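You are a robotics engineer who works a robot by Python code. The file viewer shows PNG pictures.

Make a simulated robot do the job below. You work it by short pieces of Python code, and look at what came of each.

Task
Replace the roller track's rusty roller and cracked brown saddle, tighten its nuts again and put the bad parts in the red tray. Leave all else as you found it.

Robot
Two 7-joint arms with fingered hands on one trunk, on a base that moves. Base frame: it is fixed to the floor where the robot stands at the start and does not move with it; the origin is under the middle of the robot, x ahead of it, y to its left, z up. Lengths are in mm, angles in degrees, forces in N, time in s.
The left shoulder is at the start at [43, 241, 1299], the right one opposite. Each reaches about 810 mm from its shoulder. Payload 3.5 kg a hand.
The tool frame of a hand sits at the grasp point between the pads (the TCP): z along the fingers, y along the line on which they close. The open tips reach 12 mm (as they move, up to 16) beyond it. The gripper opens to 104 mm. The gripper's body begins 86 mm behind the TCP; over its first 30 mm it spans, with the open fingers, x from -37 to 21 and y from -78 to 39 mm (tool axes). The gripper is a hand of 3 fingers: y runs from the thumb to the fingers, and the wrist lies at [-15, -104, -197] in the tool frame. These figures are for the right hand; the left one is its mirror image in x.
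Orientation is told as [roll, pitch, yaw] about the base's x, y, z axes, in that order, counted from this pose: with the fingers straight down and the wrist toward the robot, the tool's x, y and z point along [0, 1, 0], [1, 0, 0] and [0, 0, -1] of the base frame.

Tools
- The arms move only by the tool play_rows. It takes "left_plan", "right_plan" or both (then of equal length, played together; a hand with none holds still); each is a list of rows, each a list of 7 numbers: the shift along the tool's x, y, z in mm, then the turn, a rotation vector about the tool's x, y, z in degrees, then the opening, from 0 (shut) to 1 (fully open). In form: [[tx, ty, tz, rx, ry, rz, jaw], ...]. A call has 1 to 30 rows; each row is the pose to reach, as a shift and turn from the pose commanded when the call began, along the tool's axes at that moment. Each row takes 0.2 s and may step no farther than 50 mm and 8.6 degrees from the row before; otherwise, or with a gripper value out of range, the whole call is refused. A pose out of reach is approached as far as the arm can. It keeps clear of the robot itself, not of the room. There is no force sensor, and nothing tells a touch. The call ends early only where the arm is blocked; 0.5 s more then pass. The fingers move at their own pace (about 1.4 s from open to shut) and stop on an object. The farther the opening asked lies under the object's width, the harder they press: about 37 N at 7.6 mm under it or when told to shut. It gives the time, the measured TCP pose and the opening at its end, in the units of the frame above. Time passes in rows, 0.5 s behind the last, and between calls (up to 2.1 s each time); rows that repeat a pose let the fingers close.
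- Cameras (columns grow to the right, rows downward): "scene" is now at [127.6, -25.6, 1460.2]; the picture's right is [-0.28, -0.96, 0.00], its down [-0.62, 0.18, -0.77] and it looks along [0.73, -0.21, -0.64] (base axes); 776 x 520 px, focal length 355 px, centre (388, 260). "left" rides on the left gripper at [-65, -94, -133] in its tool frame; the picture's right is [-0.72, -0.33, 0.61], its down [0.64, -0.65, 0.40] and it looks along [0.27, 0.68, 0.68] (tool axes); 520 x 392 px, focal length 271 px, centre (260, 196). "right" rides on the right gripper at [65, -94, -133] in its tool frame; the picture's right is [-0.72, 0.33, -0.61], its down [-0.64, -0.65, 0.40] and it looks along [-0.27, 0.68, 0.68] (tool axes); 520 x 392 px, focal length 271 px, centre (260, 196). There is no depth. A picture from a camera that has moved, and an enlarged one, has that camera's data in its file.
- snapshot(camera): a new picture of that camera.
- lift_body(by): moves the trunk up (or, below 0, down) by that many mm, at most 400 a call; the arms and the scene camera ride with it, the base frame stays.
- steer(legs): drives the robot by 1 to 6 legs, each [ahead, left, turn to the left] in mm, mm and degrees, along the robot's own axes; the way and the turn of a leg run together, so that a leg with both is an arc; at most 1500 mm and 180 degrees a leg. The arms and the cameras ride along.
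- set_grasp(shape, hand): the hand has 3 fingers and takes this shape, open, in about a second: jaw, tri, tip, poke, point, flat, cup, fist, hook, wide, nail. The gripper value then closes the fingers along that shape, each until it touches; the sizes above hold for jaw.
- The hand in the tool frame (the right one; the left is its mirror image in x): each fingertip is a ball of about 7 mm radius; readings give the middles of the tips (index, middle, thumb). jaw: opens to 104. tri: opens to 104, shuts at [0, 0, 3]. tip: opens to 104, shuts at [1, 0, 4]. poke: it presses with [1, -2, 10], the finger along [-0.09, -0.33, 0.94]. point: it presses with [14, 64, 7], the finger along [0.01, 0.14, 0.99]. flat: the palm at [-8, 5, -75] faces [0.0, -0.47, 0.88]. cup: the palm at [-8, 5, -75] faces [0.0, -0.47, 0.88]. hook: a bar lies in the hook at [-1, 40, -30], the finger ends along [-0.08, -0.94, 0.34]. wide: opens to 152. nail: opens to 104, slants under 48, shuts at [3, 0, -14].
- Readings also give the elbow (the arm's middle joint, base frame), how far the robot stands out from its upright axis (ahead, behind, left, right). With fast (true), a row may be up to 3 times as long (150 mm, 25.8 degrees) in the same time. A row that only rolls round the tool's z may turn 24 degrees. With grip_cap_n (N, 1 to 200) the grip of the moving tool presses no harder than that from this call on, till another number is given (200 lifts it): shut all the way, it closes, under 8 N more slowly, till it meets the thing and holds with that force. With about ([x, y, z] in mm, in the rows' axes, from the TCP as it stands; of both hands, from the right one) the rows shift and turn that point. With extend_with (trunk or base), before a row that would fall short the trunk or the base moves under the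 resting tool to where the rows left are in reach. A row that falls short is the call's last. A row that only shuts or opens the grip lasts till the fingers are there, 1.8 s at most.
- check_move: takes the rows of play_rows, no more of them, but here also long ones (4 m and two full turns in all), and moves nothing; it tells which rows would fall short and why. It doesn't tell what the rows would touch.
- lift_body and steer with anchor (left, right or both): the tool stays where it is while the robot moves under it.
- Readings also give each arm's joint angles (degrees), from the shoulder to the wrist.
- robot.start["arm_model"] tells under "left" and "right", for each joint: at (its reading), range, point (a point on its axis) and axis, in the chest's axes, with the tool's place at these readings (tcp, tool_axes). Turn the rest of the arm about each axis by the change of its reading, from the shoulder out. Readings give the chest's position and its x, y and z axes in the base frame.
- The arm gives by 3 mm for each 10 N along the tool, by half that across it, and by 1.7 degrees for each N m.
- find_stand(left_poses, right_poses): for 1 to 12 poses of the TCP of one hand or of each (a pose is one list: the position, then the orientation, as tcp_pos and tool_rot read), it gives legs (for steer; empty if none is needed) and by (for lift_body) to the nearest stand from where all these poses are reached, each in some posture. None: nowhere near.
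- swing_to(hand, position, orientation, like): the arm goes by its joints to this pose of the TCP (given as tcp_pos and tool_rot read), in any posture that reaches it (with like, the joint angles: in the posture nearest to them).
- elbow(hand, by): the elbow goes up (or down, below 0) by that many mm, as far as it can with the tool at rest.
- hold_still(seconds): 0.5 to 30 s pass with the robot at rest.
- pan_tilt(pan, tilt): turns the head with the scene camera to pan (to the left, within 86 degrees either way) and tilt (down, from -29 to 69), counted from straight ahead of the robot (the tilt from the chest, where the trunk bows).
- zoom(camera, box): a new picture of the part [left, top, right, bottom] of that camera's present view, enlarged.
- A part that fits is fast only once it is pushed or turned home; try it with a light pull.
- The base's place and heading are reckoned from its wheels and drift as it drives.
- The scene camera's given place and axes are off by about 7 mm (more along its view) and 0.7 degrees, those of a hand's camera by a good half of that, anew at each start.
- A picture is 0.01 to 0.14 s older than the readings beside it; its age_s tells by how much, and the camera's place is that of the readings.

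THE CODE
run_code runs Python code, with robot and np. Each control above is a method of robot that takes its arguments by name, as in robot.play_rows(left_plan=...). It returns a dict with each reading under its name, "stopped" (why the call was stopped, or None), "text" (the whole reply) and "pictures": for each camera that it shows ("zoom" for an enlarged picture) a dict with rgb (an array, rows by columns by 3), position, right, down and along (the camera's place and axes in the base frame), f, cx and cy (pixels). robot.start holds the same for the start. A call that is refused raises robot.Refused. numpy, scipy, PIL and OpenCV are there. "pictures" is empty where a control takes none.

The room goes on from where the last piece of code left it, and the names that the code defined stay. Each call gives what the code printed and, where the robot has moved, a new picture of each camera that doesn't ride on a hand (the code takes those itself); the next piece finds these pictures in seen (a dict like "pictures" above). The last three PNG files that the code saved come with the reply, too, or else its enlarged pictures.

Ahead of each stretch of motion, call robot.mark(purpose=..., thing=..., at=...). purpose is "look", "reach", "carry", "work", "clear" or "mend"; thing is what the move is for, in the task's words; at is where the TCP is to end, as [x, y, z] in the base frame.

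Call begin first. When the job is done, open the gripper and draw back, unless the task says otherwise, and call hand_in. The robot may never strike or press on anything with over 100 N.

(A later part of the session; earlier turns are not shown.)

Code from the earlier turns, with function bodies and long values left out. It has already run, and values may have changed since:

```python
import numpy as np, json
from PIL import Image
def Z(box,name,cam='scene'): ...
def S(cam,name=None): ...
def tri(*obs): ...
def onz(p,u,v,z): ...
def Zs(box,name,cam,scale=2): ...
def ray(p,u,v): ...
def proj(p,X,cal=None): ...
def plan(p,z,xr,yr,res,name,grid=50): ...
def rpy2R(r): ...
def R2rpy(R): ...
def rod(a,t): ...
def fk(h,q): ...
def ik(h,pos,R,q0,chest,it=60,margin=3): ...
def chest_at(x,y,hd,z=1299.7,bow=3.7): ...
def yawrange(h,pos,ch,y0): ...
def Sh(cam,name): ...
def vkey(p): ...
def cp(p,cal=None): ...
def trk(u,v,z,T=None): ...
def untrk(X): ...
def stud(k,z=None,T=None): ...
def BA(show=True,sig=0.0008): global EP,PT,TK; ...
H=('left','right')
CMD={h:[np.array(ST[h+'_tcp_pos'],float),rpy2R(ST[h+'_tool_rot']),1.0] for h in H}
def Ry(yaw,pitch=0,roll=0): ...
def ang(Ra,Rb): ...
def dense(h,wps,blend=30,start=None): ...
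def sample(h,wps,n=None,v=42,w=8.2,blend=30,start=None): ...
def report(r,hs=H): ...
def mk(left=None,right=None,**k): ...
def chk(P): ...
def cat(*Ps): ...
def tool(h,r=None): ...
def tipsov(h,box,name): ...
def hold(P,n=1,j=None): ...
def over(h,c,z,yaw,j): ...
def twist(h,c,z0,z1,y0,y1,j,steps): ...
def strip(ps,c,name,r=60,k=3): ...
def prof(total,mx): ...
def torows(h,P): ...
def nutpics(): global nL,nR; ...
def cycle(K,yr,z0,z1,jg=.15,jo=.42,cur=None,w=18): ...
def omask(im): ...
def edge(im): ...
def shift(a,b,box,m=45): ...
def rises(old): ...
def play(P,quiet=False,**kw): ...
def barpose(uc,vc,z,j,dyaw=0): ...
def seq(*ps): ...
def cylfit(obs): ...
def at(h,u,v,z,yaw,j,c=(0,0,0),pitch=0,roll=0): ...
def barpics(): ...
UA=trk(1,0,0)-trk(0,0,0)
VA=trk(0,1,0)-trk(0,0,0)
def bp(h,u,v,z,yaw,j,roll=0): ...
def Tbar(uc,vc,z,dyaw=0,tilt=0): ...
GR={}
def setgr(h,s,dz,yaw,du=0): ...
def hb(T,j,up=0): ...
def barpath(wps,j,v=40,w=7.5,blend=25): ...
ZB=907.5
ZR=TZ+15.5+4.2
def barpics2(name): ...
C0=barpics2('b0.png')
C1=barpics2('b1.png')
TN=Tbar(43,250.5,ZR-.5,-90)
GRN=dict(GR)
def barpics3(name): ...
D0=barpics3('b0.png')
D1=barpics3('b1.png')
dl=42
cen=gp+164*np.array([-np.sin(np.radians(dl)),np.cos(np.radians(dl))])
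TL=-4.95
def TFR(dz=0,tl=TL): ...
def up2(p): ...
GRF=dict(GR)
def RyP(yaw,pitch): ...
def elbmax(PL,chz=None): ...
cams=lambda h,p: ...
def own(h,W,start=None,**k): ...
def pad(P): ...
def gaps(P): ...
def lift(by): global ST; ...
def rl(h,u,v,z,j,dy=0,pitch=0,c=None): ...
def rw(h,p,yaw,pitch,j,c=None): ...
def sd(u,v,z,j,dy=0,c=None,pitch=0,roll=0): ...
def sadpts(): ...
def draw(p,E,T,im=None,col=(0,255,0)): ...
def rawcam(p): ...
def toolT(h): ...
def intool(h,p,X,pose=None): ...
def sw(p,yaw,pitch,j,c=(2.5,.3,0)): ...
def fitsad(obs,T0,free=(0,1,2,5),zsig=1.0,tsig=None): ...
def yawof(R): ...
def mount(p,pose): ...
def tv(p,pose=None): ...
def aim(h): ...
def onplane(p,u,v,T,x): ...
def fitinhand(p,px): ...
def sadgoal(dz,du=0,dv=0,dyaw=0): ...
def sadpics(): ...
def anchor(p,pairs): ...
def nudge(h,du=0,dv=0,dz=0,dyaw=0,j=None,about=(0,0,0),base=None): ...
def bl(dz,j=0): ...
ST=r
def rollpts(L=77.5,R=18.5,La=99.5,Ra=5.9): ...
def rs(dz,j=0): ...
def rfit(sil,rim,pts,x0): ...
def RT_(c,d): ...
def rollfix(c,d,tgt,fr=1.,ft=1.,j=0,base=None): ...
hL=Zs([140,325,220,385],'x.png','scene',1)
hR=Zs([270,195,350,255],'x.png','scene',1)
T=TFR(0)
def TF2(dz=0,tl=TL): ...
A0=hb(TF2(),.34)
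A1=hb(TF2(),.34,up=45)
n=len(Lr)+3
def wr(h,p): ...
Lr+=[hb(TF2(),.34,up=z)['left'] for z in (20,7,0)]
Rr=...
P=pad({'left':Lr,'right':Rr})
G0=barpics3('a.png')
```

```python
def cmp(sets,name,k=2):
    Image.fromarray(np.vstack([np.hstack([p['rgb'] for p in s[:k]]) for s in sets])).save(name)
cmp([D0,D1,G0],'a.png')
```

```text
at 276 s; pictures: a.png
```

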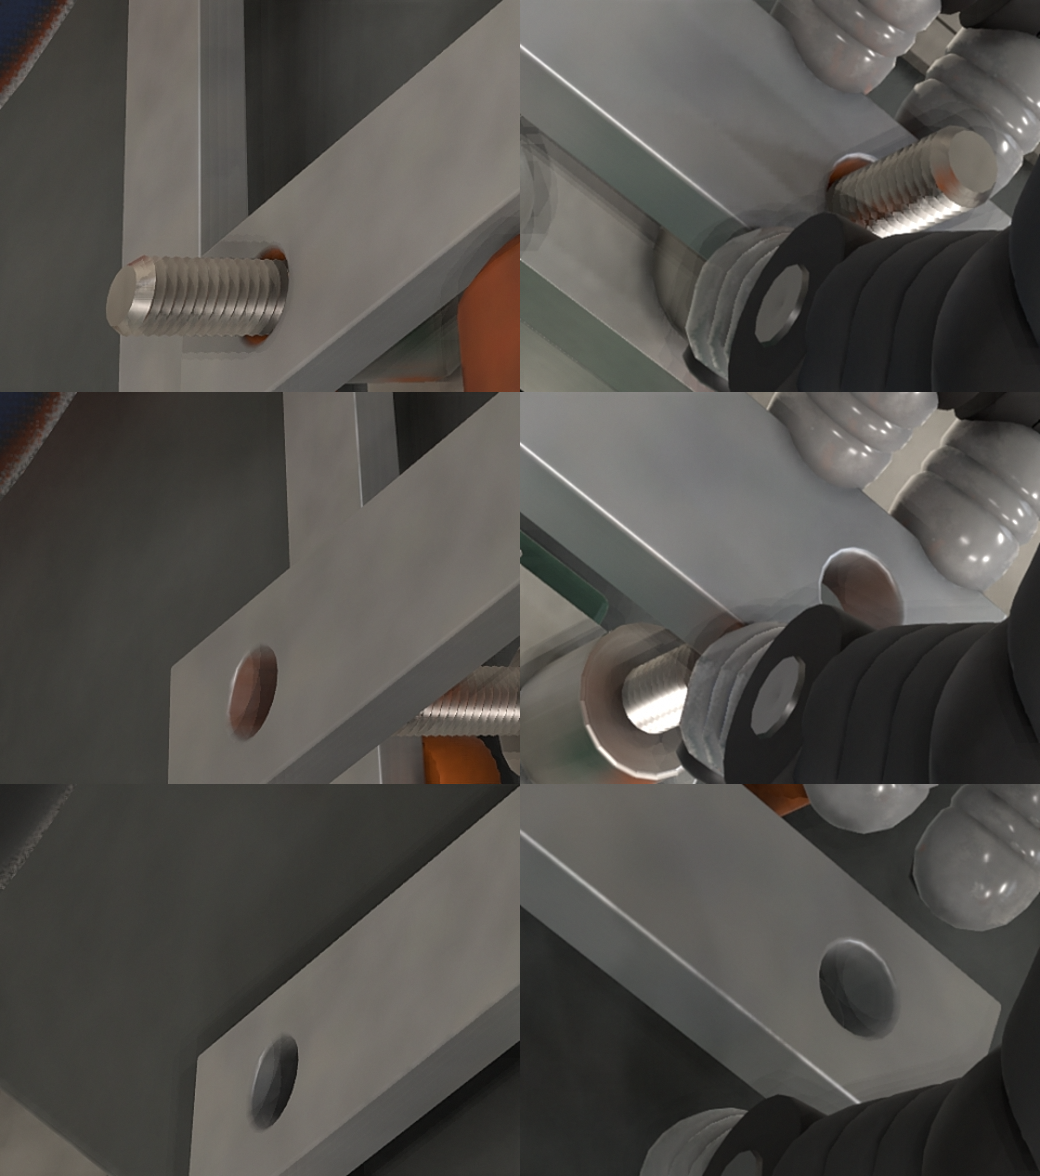

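```python
robot.mark(purpose='carry',thing='far keeper bar',at=[float(x) for x in hb(Tbar(93,0,ZB),.12)['left'][0]])
r=play(seq(hb(TF2(),.12),hb(TF2(4),.12),hb(TF2(12),.12)),grip_cap_n=25)
G1=barpics3('x.png');cmp([D1,G1],'a.png');print(ST['left_fingertips'],ST['right_fingertips'])
PB=barpath([TF2(12),TF2(65,-3),Tbar(45,170,965,18),Tbar(90,15,962,2),Tbar(93,0,ZB+31)],.12,v=34,w=6.5)
print(elbmax(PB['left']));chk(PB)
```

```text
left pos [609.9 157.6 885.5] rot [-4.9, 0.0, 45.9] w 19.3 | err [-0.6  1.1 -0.6] [ 0.   0.  -0.1] elb [303.0, 284.2, 1033.1] q [2.4, 31.2, -31.3, 125.4, -10.8, -97.7, 83.2]
right pos [753.1  21.7 900.5] rot [-5.1, 0.0, 45.8] w 16.3 | err [ 3.4 -0.  -2.1] [-0.1 -0.1 -0.2] elb [546.7, -294.1, 1144.8] q [62.6, -3.5, -83.6, 63.0, 37.2, -51.0, 28.0]
t 277.9 stopped None chest [268.2, -100.2, 1301.0]
[[-5.7, 14.7, 3.4], [11.0, 15.7, 3.5], [-0.3, -15.0, 2.7]] [[4.9, 14.7, 3.6], [-10.8, 14.8, 4.3], [-0.3, -15.8, 3.1]]
[364, 363, 346, 326, 306, 285, 264, 241, 216, 191, 165, 138, 112, 103]
14 rows: every row is in reach
left fingertips at the last pose, as now bent (base frame): [[788.0, -166.0, 939.0], [787.0, -149.0, 940.0], [757.0, -162.0, 940.0]]
right fingertips at the last pose, as now bent (base frame): [[801.0, -349.0, 940.0], [803.0, -365.0, 939.0], [771.0, -357.0, 940.0]]
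at 278 s; pictures: scene, x.png, a.png
```

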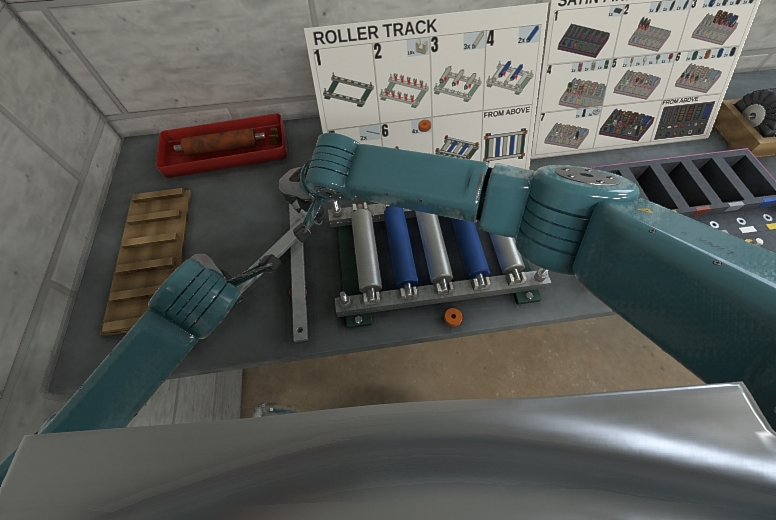

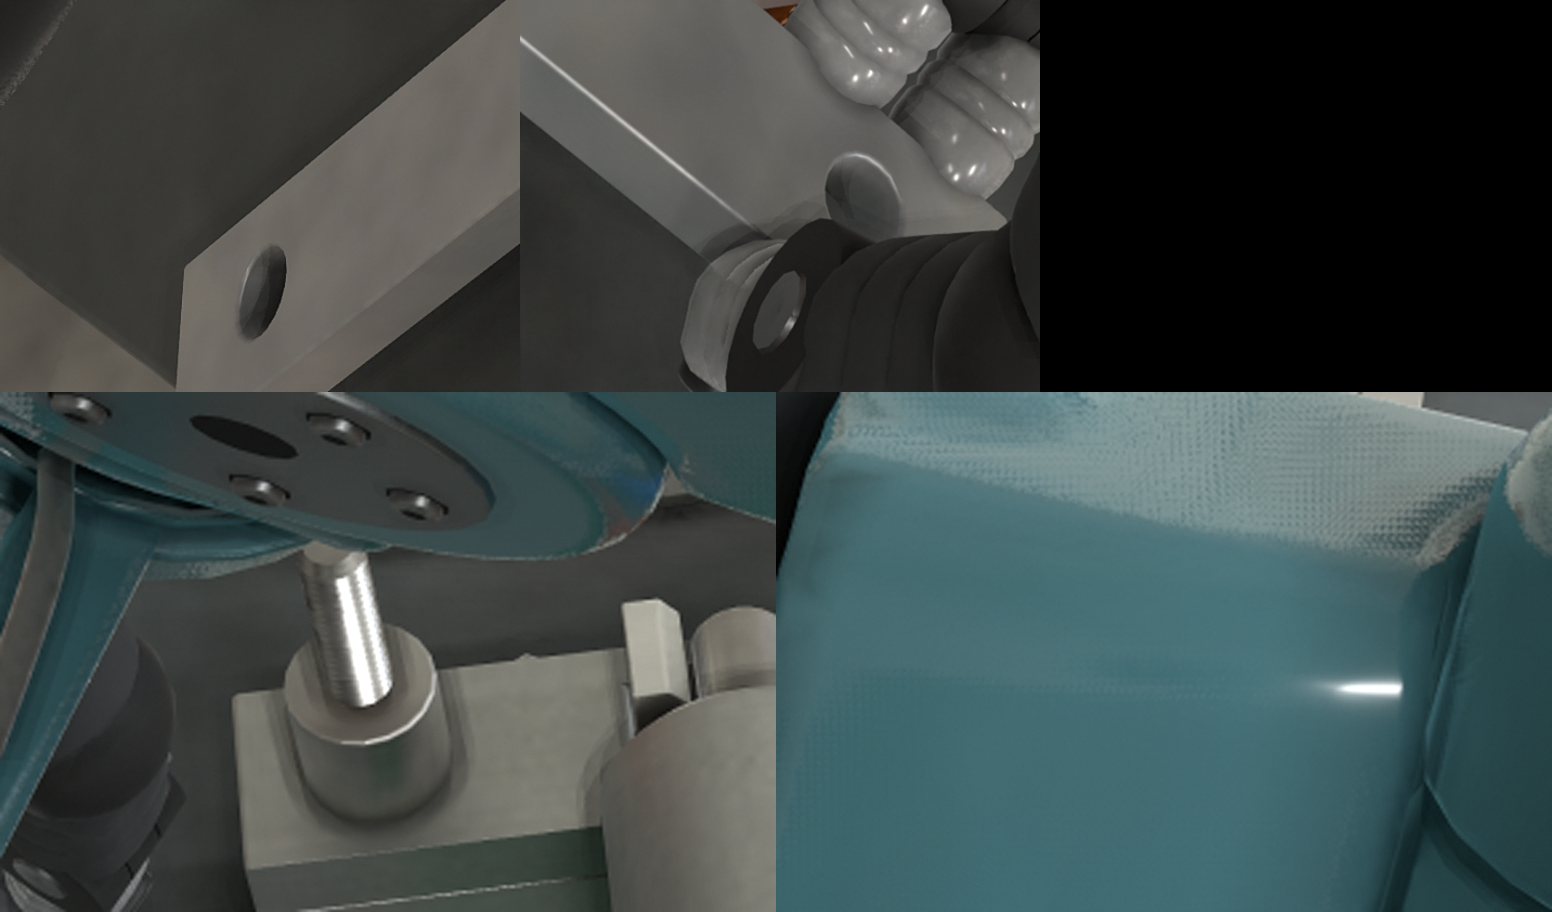

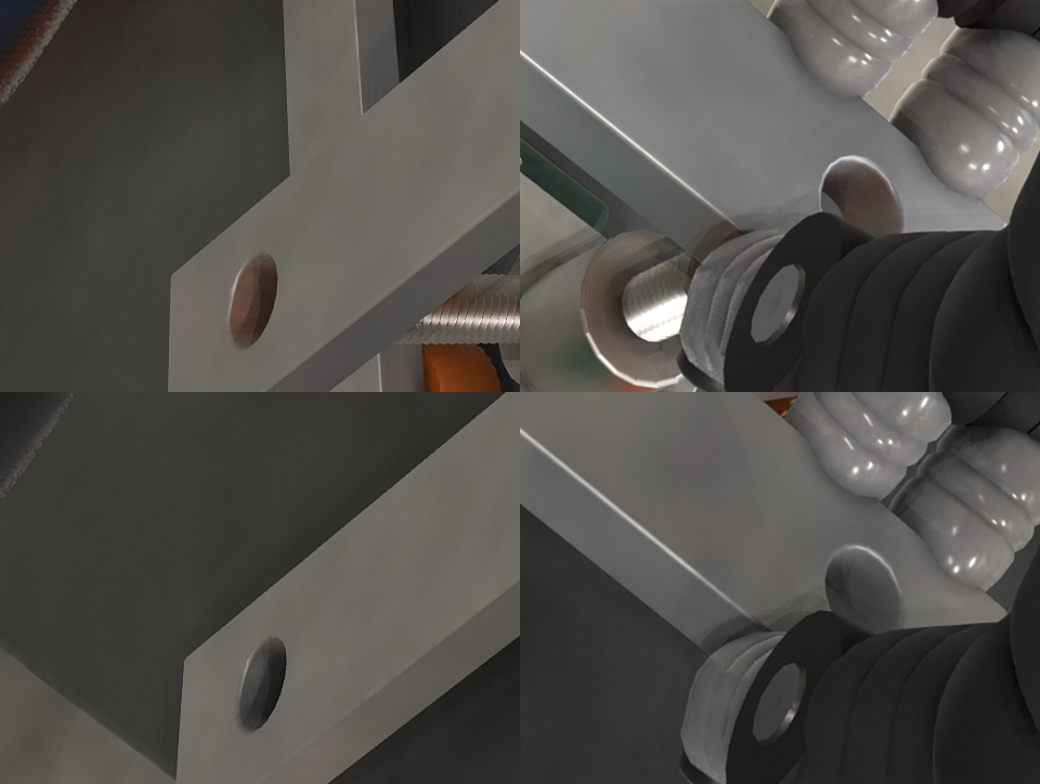

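```python
r=play(PB)
G2=barpics3('b.png');cmp([D1,G2],'a.png');print(ST['left_fingertips'],ST['right_fingertips'])
Image.fromarray(np.vstack([np.hstack([D1[2]['rgb'],D1[3]['rgb']]),np.hstack([G2[2]['rgb'],G2[3]['rgb']])])).save('b.png')
```

```text
left pos [ 773.2 -160.5  942.6] rot [-0.2, -0.4, 4.3] w 18.9 | err [ 1.2  1.  -1. ] [-0.2 -0.4  0.1] elb [525.7, 88.9, 1118.6] q [54.2, -4.9, -65.8, 71.4, 9.1, -83.6, 67.6]
right pos [ 786.4 -355.6  943. ] rot [0.1, -0.2, 3.8] w 17.1 | err [ 0.8  0.2 -0.3] [ 0.1 -0.2 -0.4] elb [470.8, -556.2, 1183.6] q [58.4, 50.0, -71.6, 97.2, 38.7, -57.1, 51.1]
t 281.3 stopped None chest [268.0, -100.4, 1301.4]
[[-5.7, 14.7, 3.4], [11.0, 15.7, 3.5], [-0.2, -15.7, 2.1]] [[6.2, 15.9, 3.4], [-12.7, 14.0, 3.7], [-0.3, -15.8, 3.1]]
at 281 s; pictures: scene, a.png, b.png
```

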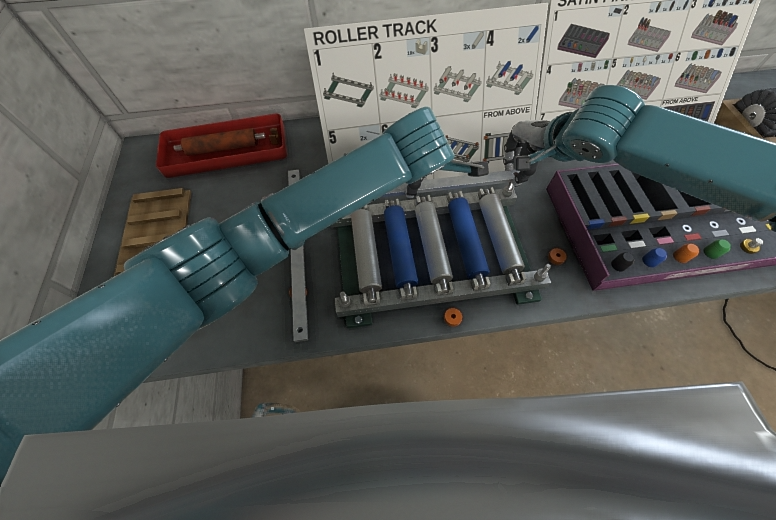

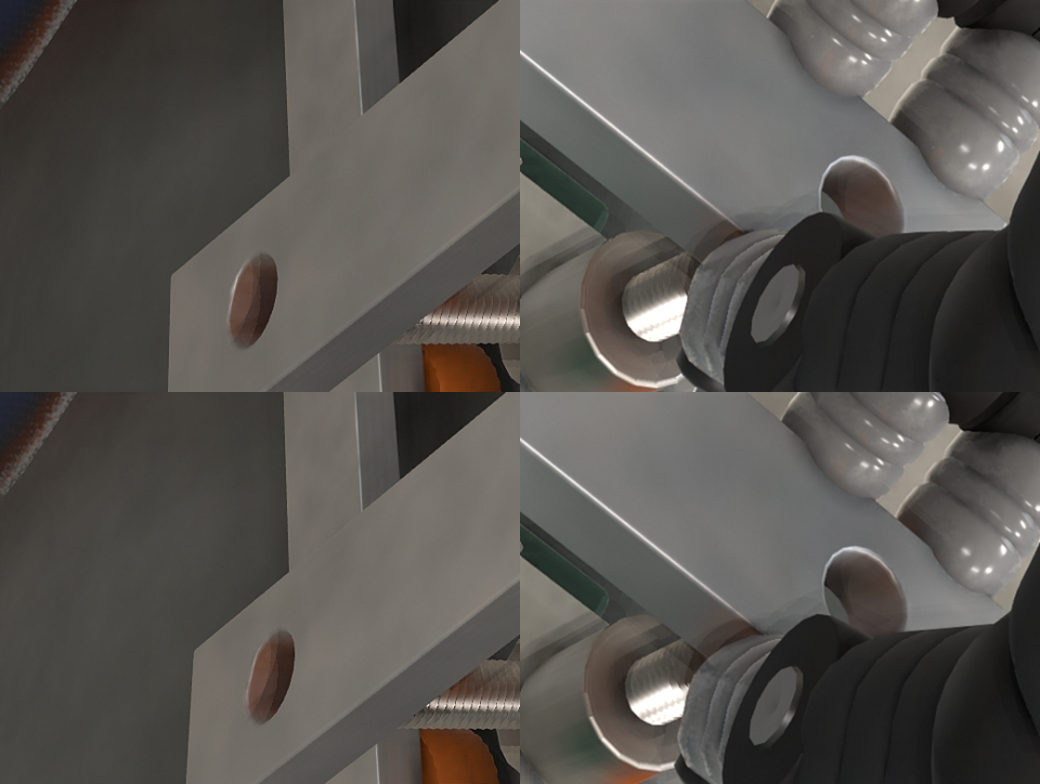

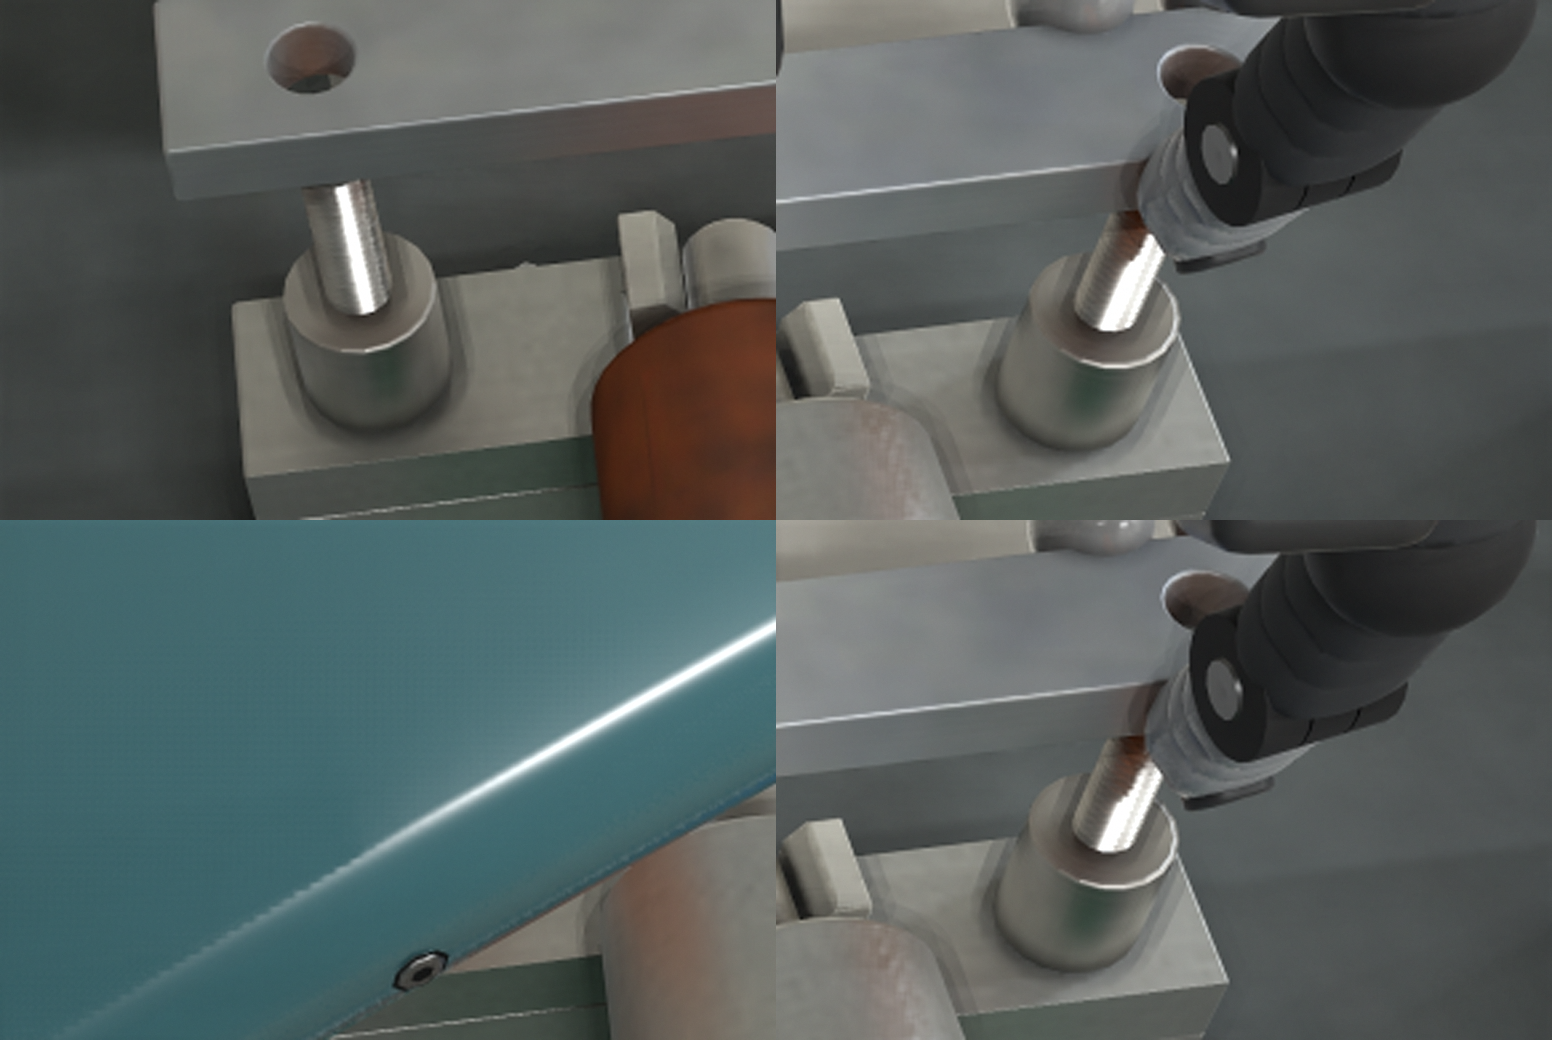

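```python
q1=Zs([120,325,200,385],'a.png','left',2);q2=Zs([205,220,285,280],'b.png','right',2);q3=Zs([495,170,531,200],'c.png','scene',2)
for p,k,h in((q1,'FL','left'),(q2,'FR','right'),(q3,'FR',None)):
    pp=tv(p,aim(h)) if h else p
    print([proj(pp,stud(k,z)).round().tolist() for z in (904,928.5,934.3,942.7)])
```

```text
[[750.0, 348.0], [426.0, 344.0], [341.0, 343.0], [214.0, 342.0]]
[[288.0, 543.0], [534.0, 432.0], [599.0, 403.0], [698.0, 359.0]]
[[658.0, 602.0], [779.0, 327.0], [809.0, 259.0], [853.0, 159.0]]
at 281 s; pictures: a.png, b.png, c.png
```

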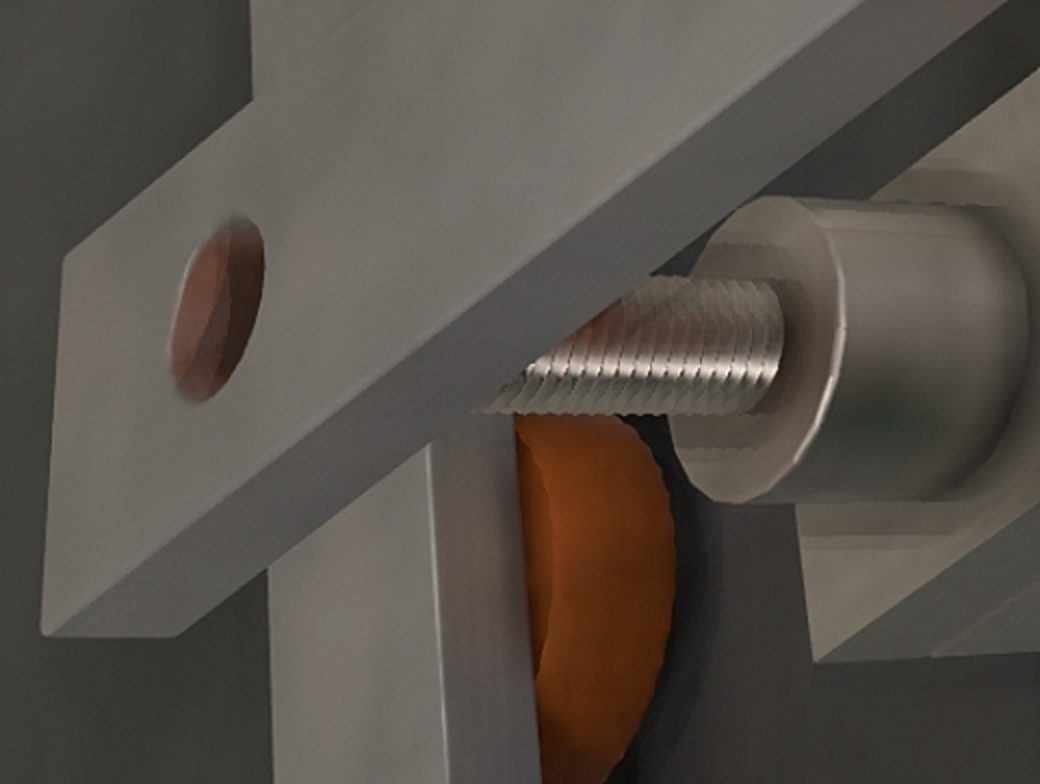

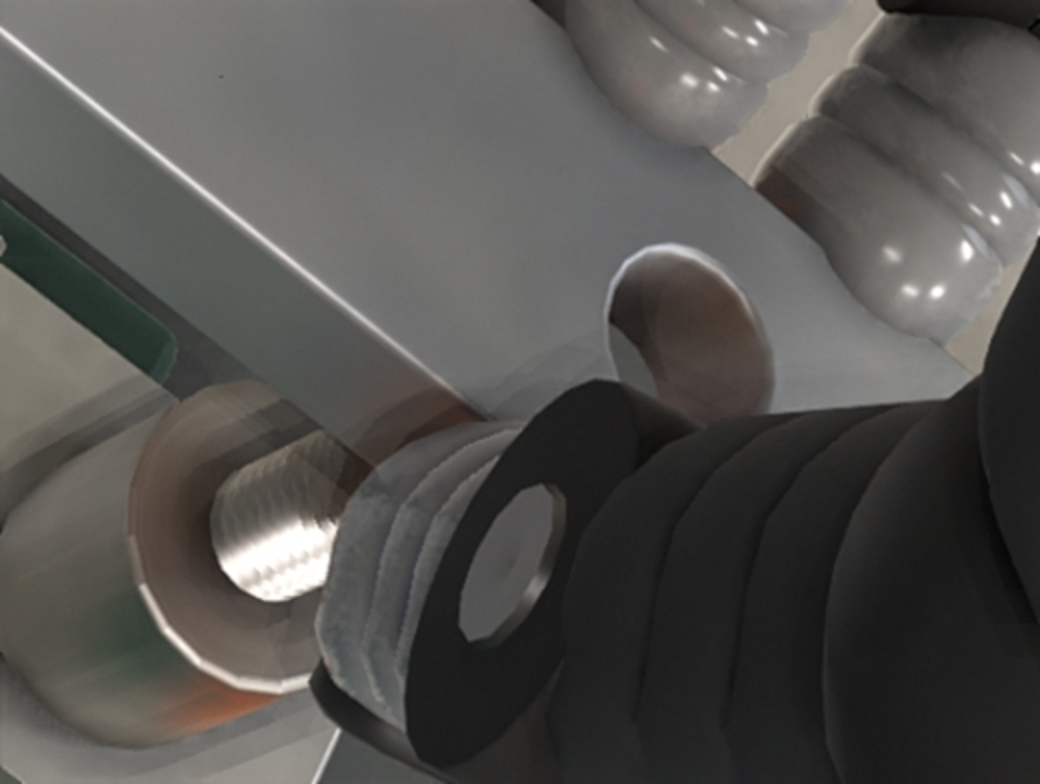

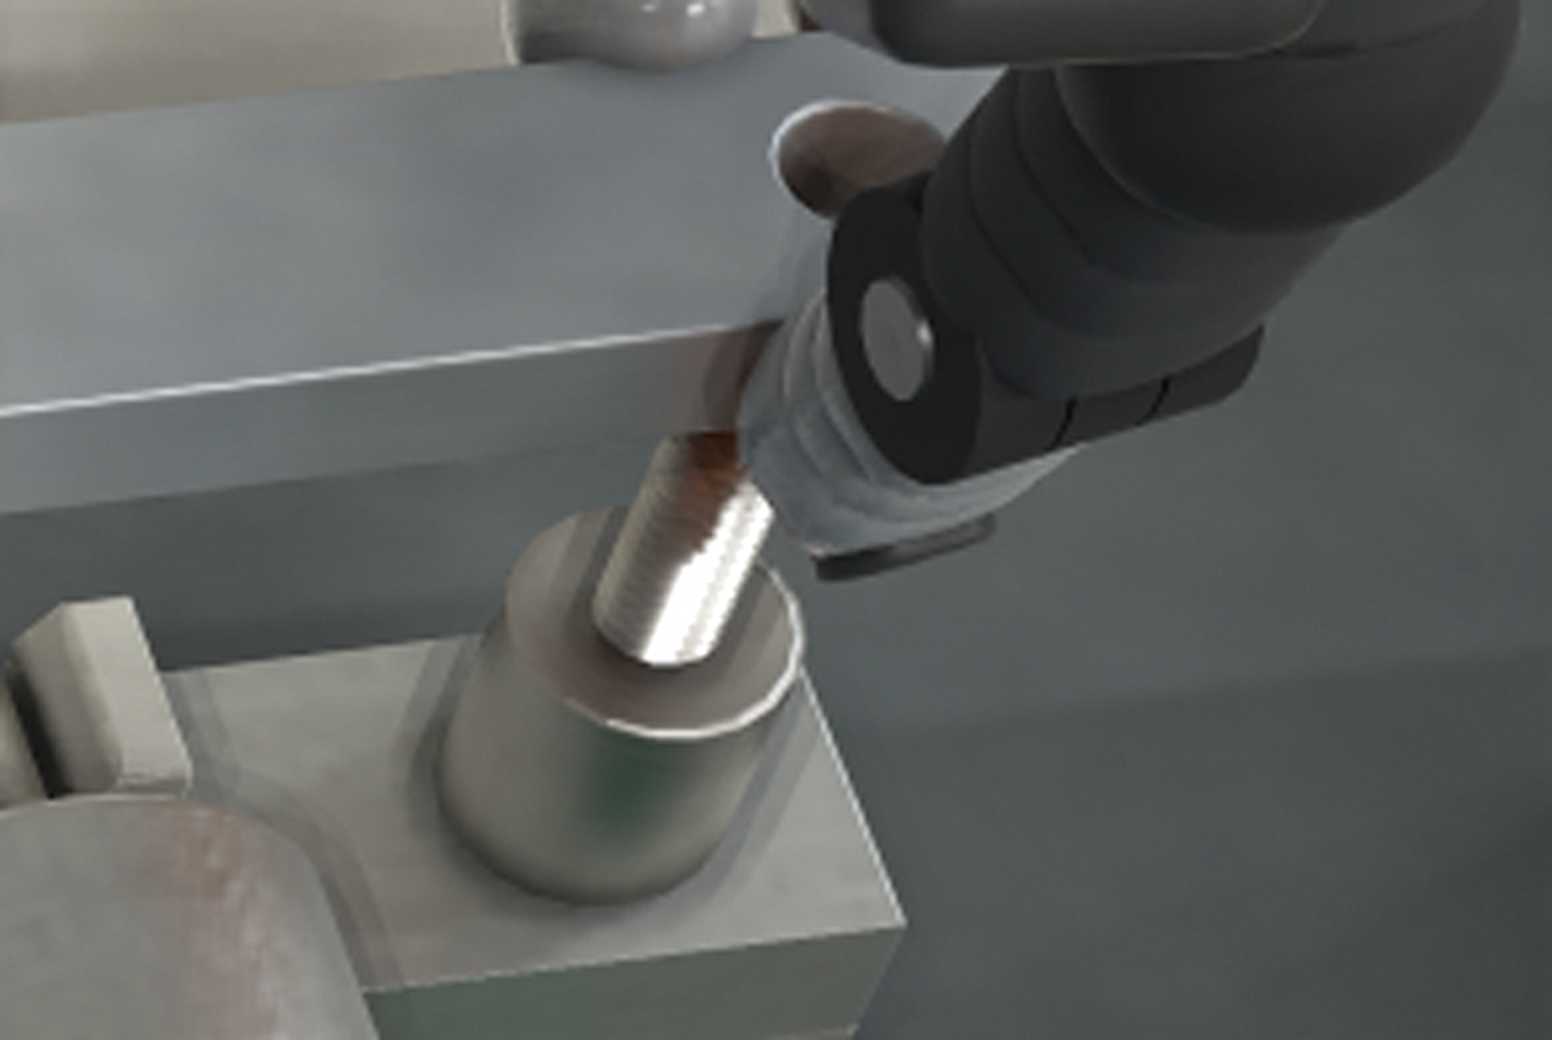

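```python
def offs(p,k,zb,b,hole):
    "horizontal normal (u,v) of the sight plane, and the hole's offset from the stud's axis along it"
    q=anchor(p,[(stud(k,zb),np.array(b,float))]);o,w=ray(q,*hole);n=np.cross(w,[0,0,1.]);n/=np.linalg.norm(n)
    e=(o-stud(k,zb))@n;s=((stud(k,zb)-o)[:2]@w[:2])/(w[:2]@w[:2]);print(k,'n',round(n@UA,2),round(n@VA,2),'off',round(e,2),'z',(o+s*w)[2].round(1));return n@UA,n@VA,e
a1=offs(tv(q1,aim('left')),'FL',903.5,(755,349),(217,310))
a2=offs(tv(q2,aim('right')),'FR',903.5,(268,534),(691,343))
a3=offs(q3,'FR',903.5,(655,620),(862,163))
A=np.array([[a1[0],0,a1[1]],[0,a2[0],a2[1]],[0,a3[0],a3[1]]]);print('uL,uR,v',np.linalg.solve(A,[a1[2],a2[2],a3[2]]).round(2))
```

```text
anchor [0.63 0.2 ] [-0. -0.]
FL n 0.9 -0.44 off 1.67 z 942.9
anchor [0.77 1.23] [ 0. -0.]
FR n -0.56 -0.83 off 0.05 z 943.6
anchor [ 0.41 -0.22] [0. 0.]
FR n -0.57 -0.82 off 0.34 z 943.6
uL,uR,v [  7.39 -16.87  11.43]
at 281 s; pictures: none, as the robot has not moved
```

```python
def TFs(dz): return Tbar(92.0,.5,ZB+dz,.2)
r=play(seq(hb(TFs(29),.12),hb(TFs(26),.12),hb(TFs(22),.12),hb(TFs(18),.12)))
G3=barpics3('b.png');print(ST['left_fingertips'],ST['right_fingertips'])
```

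```text
left pos [ 771.3 -160.   929.9] rot [-0.2, -0.4, 4.3] w 19.0 | err [ 0.5  1.1 -0.7] [-0.2 -0.4 -0.1] elb [531.1, 95.0, 1133.6] q [57.8, -3.2, -73.4, 70.2, 14.6, -80.9, 73.4]
right pos [ 786.7 -354.7  930.7] rot [0.0, -0.2, 3.9] w 17.1 | err [1.5 0.7 0.4] [ 0.  -0.2 -0.5] elb [471.2, -549.7, 1173.2] q [57.2, 49.1, -71.9, 95.6, 37.4, -55.6, 51.3]
t 282.6 stopped None chest [268.0, -100.3, 1301.4]
[[-5.7, 14.7, 3.4], [11.0, 15.7, 3.5], [-0.2, -15.7, 2.1]] [[6.2, 15.9, 3.4], [-12.7, 14.0, 3.7], [-0.3, -15.8, 3.1]]
at 283 s; pictures: scene, b.png
```

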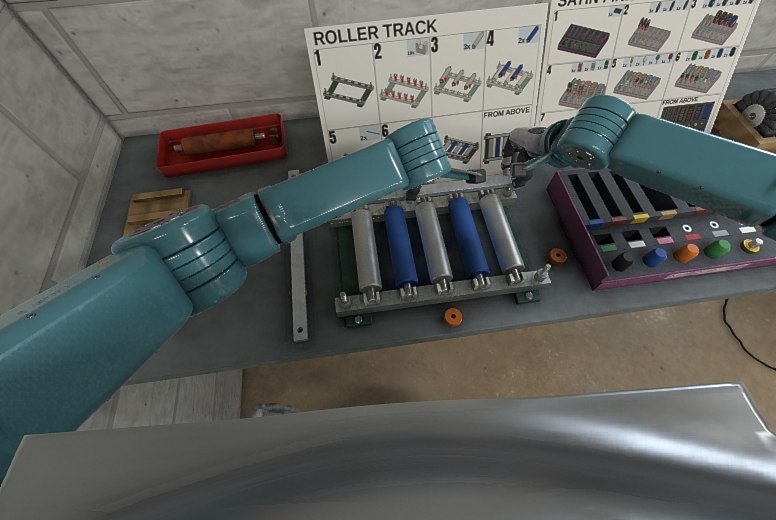

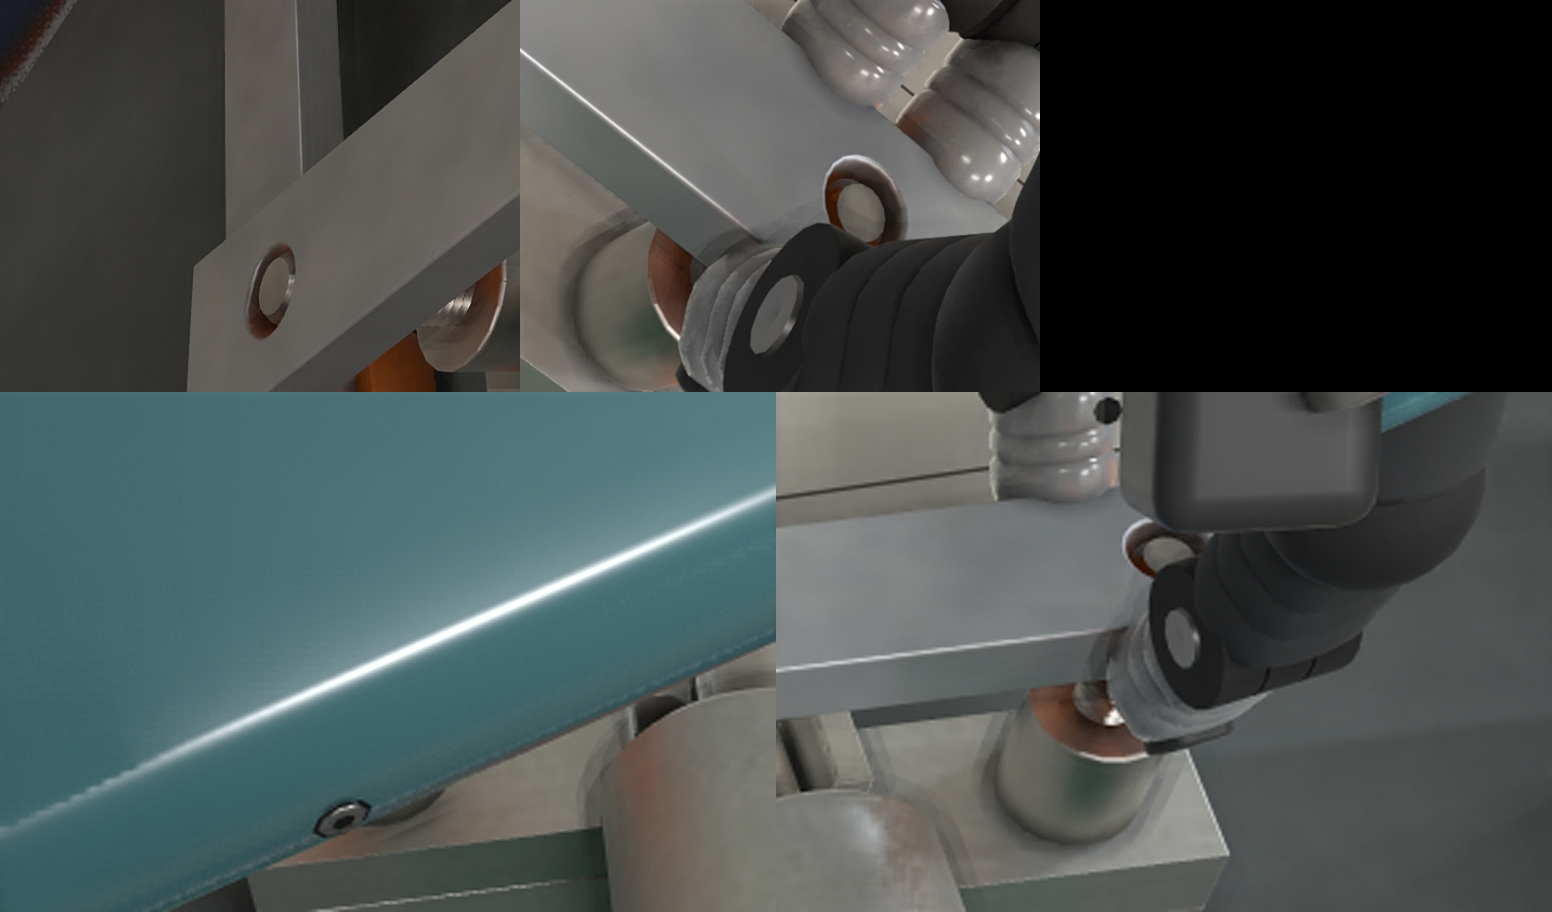

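```python
r=play(seq(hb(TFs(11),.12),hb(TFs(4),.12),hb(TFs(0),.12)),quiet=True)
G4=barpics3('x.png')
robot.mark(purpose='clear',thing='far keeper bar',at=[float(x) for x in hb(TFs(0),.34,up=40)['left'][0]])
r=play(seq(hb(TFs(0),.34)))
G5=barpics3('x.png');cmp([D0,G4,G5],'a.png')
nb1=Zs([270,305,330,350],'z1.png','scene',1);nb2=Zs([265,160,325,205],'z2.png','scene',1)
Image.fromarray(np.hstack([nb1['rgb'],nb2['rgb']])).save('b.png')
import os
for f_ in('z1.png','z2.png','x.png'):os.remove(f_)
for p,s in((nb1,168),(nb2,-168)):
    for sg in(1,-1):print(proj(p,TN[0]+TN[1]@[0,s*sg,4.2]).round())
print(untrk(TN[0]),ZR)
```

```text
left pos [ 771.2 -160.6  910.1] rot [-0.1, 0.1, 4.4] w 36.3 | err [ 0.4  0.5 -2.5] [-0.1  0.1  0. ] elb [537.5, 95.6, 1135.9] q [59.6, -3.3, -78.7, 67.1, 17.9, -77.4, 76.9]
right pos [ 785.7 -354.1  913.1] rot [-0.1, 0.0, 4.1] w 34.5 | err [0.5 1.3 0.8] [-0.1 -0.  -0.3] elb [467.0, -546.8, 1167.1] q [55.7, 47.9, -72.3, 93.3, 36.0, -53.5, 51.3]
t 285.1 stopped None chest [267.9, -100.3, 1301.2]
[  327. -1483.]
[367. 304.]
[ 425. 1979.]
[384. 193.]
[ 42.9 250.1 870.7] 871.2
at 285 s; pictures: scene, a.png, b.png
```

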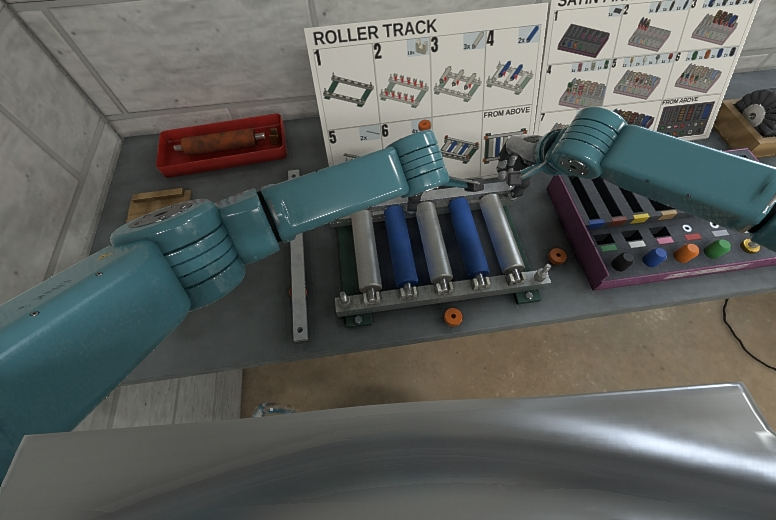

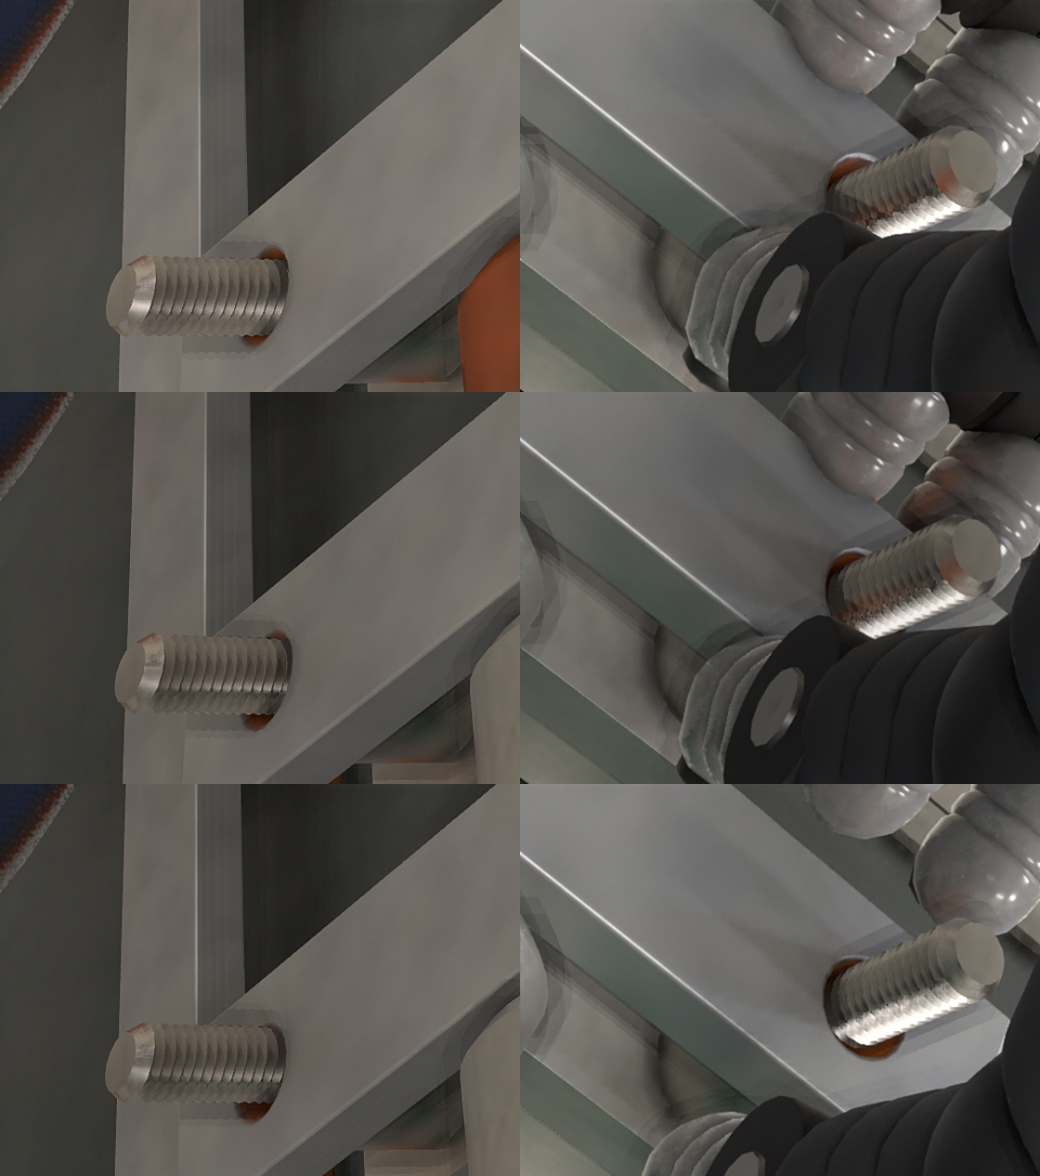

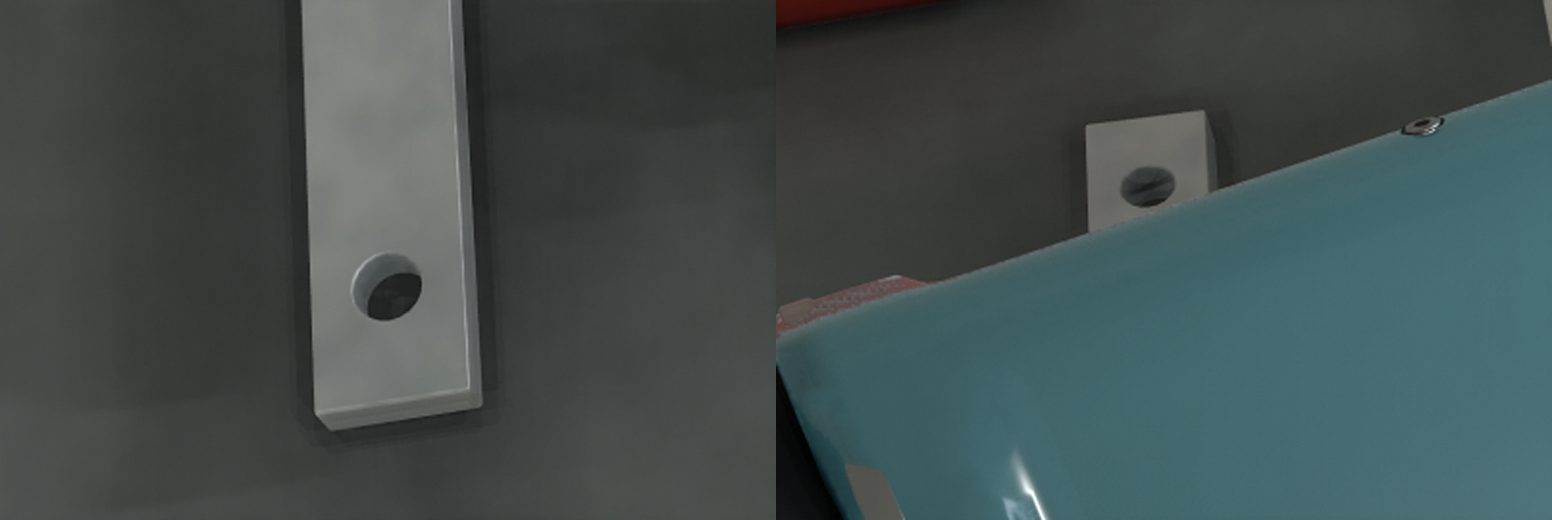

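```python
h1=untrk(onz(nb1,386,287,875.4));h2=untrk(onz(nb2,372,187,875.4));print(h1,h2,np.linalg.norm(h2-h1))
mid=(h1+h2)/2;dy=np.degrees(np.arctan2(h2[1]-h1[1],h2[0]-h1[0]));print(mid,dy)
UP={h:hb(TFs(0),.34,up=42)[h] for h in H}
GR.update({h:GRN[h] for h in GRN})
def TN2(dz=0): return Tbar(mid[0],mid[1],ZR-.3+dz,-90+dy)
A0=hb(TN2(),.34)
Lr=own('left',[UP['left'],at('left',105,150,965,-40,.34),hb(TN2(),.34,up=45)['left'],hb(TN2(),.34,up=8)['left']],v=40,w=8.2)+[A0['left']]
Rr=own('right',[UP['right'],at('right',50,20,975,48,.34),at('right',20,215,955,88,.34),hb(TN2(),.34,up=40)['right'],hb(TN2(),.34,up=8)['right']],v=42,w=8.2)+[A0['right']]
print(len(Lr),len(Rr))
P=pad({'left':Lr,'right':Rr});gaps(P);print(elbmax(P['left']));chk(P)
for h in H: print(h,[untrk(p[0]).round().astype(int).tolist() for p in P[h]])
print('wrists',[round(float(np.linalg.norm(wr('left',a)-wr('right',b)))) for a,b in zip(P['left'],P['right'])])
```

```text
[-123.1  247.1  875.4] [212.2 252.4 875.4] 335.34188524549086
[ 44.55 249.75 875.4 ] 0.905584087235561
15 15
tcp [195, 184, 172, 160, 149, 139, 128, 116, 108, 105, 108, 113, 117, 117, 117]
cam [65, 76, 93, 111, 131, 151, 168, 180, 191, 200, 206, 212, 222, 221, 221]
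[101, 132, 165, 195, 222, 245, 262, 273, 279, 279, 275, 265, 243, 233, 227]
15 rows: every row is in reach
left fingertips at the last pose, as now bent (base frame): [[795.0, 36.0, 872.0], [811.0, 38.0, 872.0], [796.0, 88.0, 874.0]]
right fingertips at the last pose, as now bent (base frame): [[676.0, 75.0, 871.0], [694.0, 77.0, 870.0], [686.0, 26.0, 871.0]]
left [[91, 31, 933], [93, 47, 955], [95, 68, 958], [98, 88, 960], [100, 109, 962], [102, 129, 964], [106, 149, 962], [110, 167, 958], [115, 185, 951], [120, 202, 943], [125, 219, 936], [130, 237, 927], [134, 250, 902], [134, 250, 885], [134, 250, 877]]
right [[91, -164, 935], [85, -137, 957], [77, -103, 961], [69, -69, 965], [61, -35, 969], [54, 0, 973], [46, 36, 974], [40, 75, 970], [34, 115, 966], [28, 154, 962], [22, 194, 958], [18, 230, 938], [17, 249, 902], [17, 249, 884], [17, 249, 876]]
wrists [225, 237, 251, 265, 276, 285, 288, 285, 278, 267, 254, 241, 239, 239, 239]
at 285 s; pictures: scene
```

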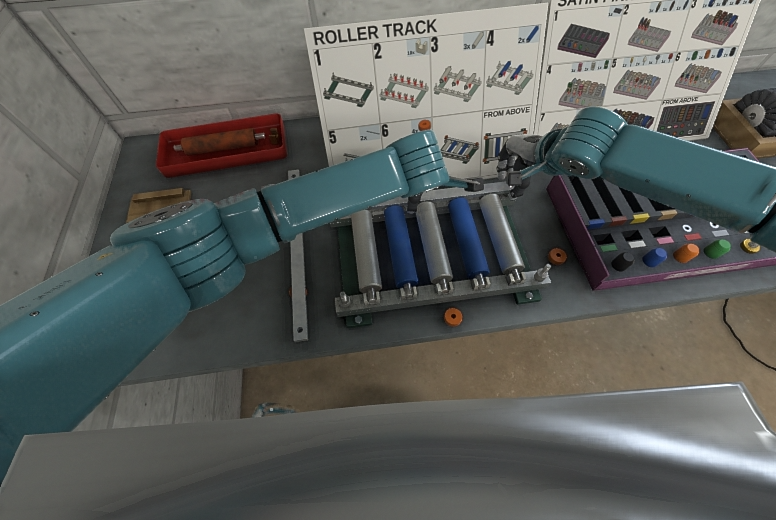

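```python
Rr=sample('right',[UP['right'],at('right',45,20,975,48,.34),at('right',17,220,955,88,.34),hb(TN2(),.34,up=40)['right'],hb(TN2(),.34,up=8)['right']],15,v=42,w=8.2)+[A0['right']]
P=pad({'left':Lr,'right':Rr});gaps(P)
robot.mark(purpose='reach',thing='near keeper bar',at=[float(x) for x in A0['left'][0]])
r=play(P)
H0=barpics2('b.png');cmp([C0,C1,H0],'a.png',3);Sh('right','c.png');
```

```text
tcp [195, 188, 178, 169, 160, 153, 145, 135, 125, 119, 118, 121, 124, 119, 118, 117]
cam [65, 78, 96, 116, 137, 159, 179, 194, 206, 217, 226, 234, 236, 222, 222, 221]
left pos [797.1  63.2 875.7] rot [0.3, 0.2, -85.0] w 37.4 | err [-0.8  2.1 -1.3] [ 0.2 -0.3 -0.1] elb [544.4, 228.3, 1160.7] q [63.7, 21.7, -70.8, 41.8, 103.8, -63.1, -80.7]
right pos [683.2  51.2 875. ] rot [0.1, -0.1, 95.0] w 35.0 | err [ 2.4  0.2 -0.5] [ 0.1  0.1 -0.1] elb [541.7, -261.8, 1152.0] q [62.7, -9.6, -84.0, 45.4, 89.2, -49.6, -51.7]
t 288.7 stopped None chest [267.9, -100.0, 1300.7]
at 289 s; pictures: scene, b.png, a.png, c.png
```

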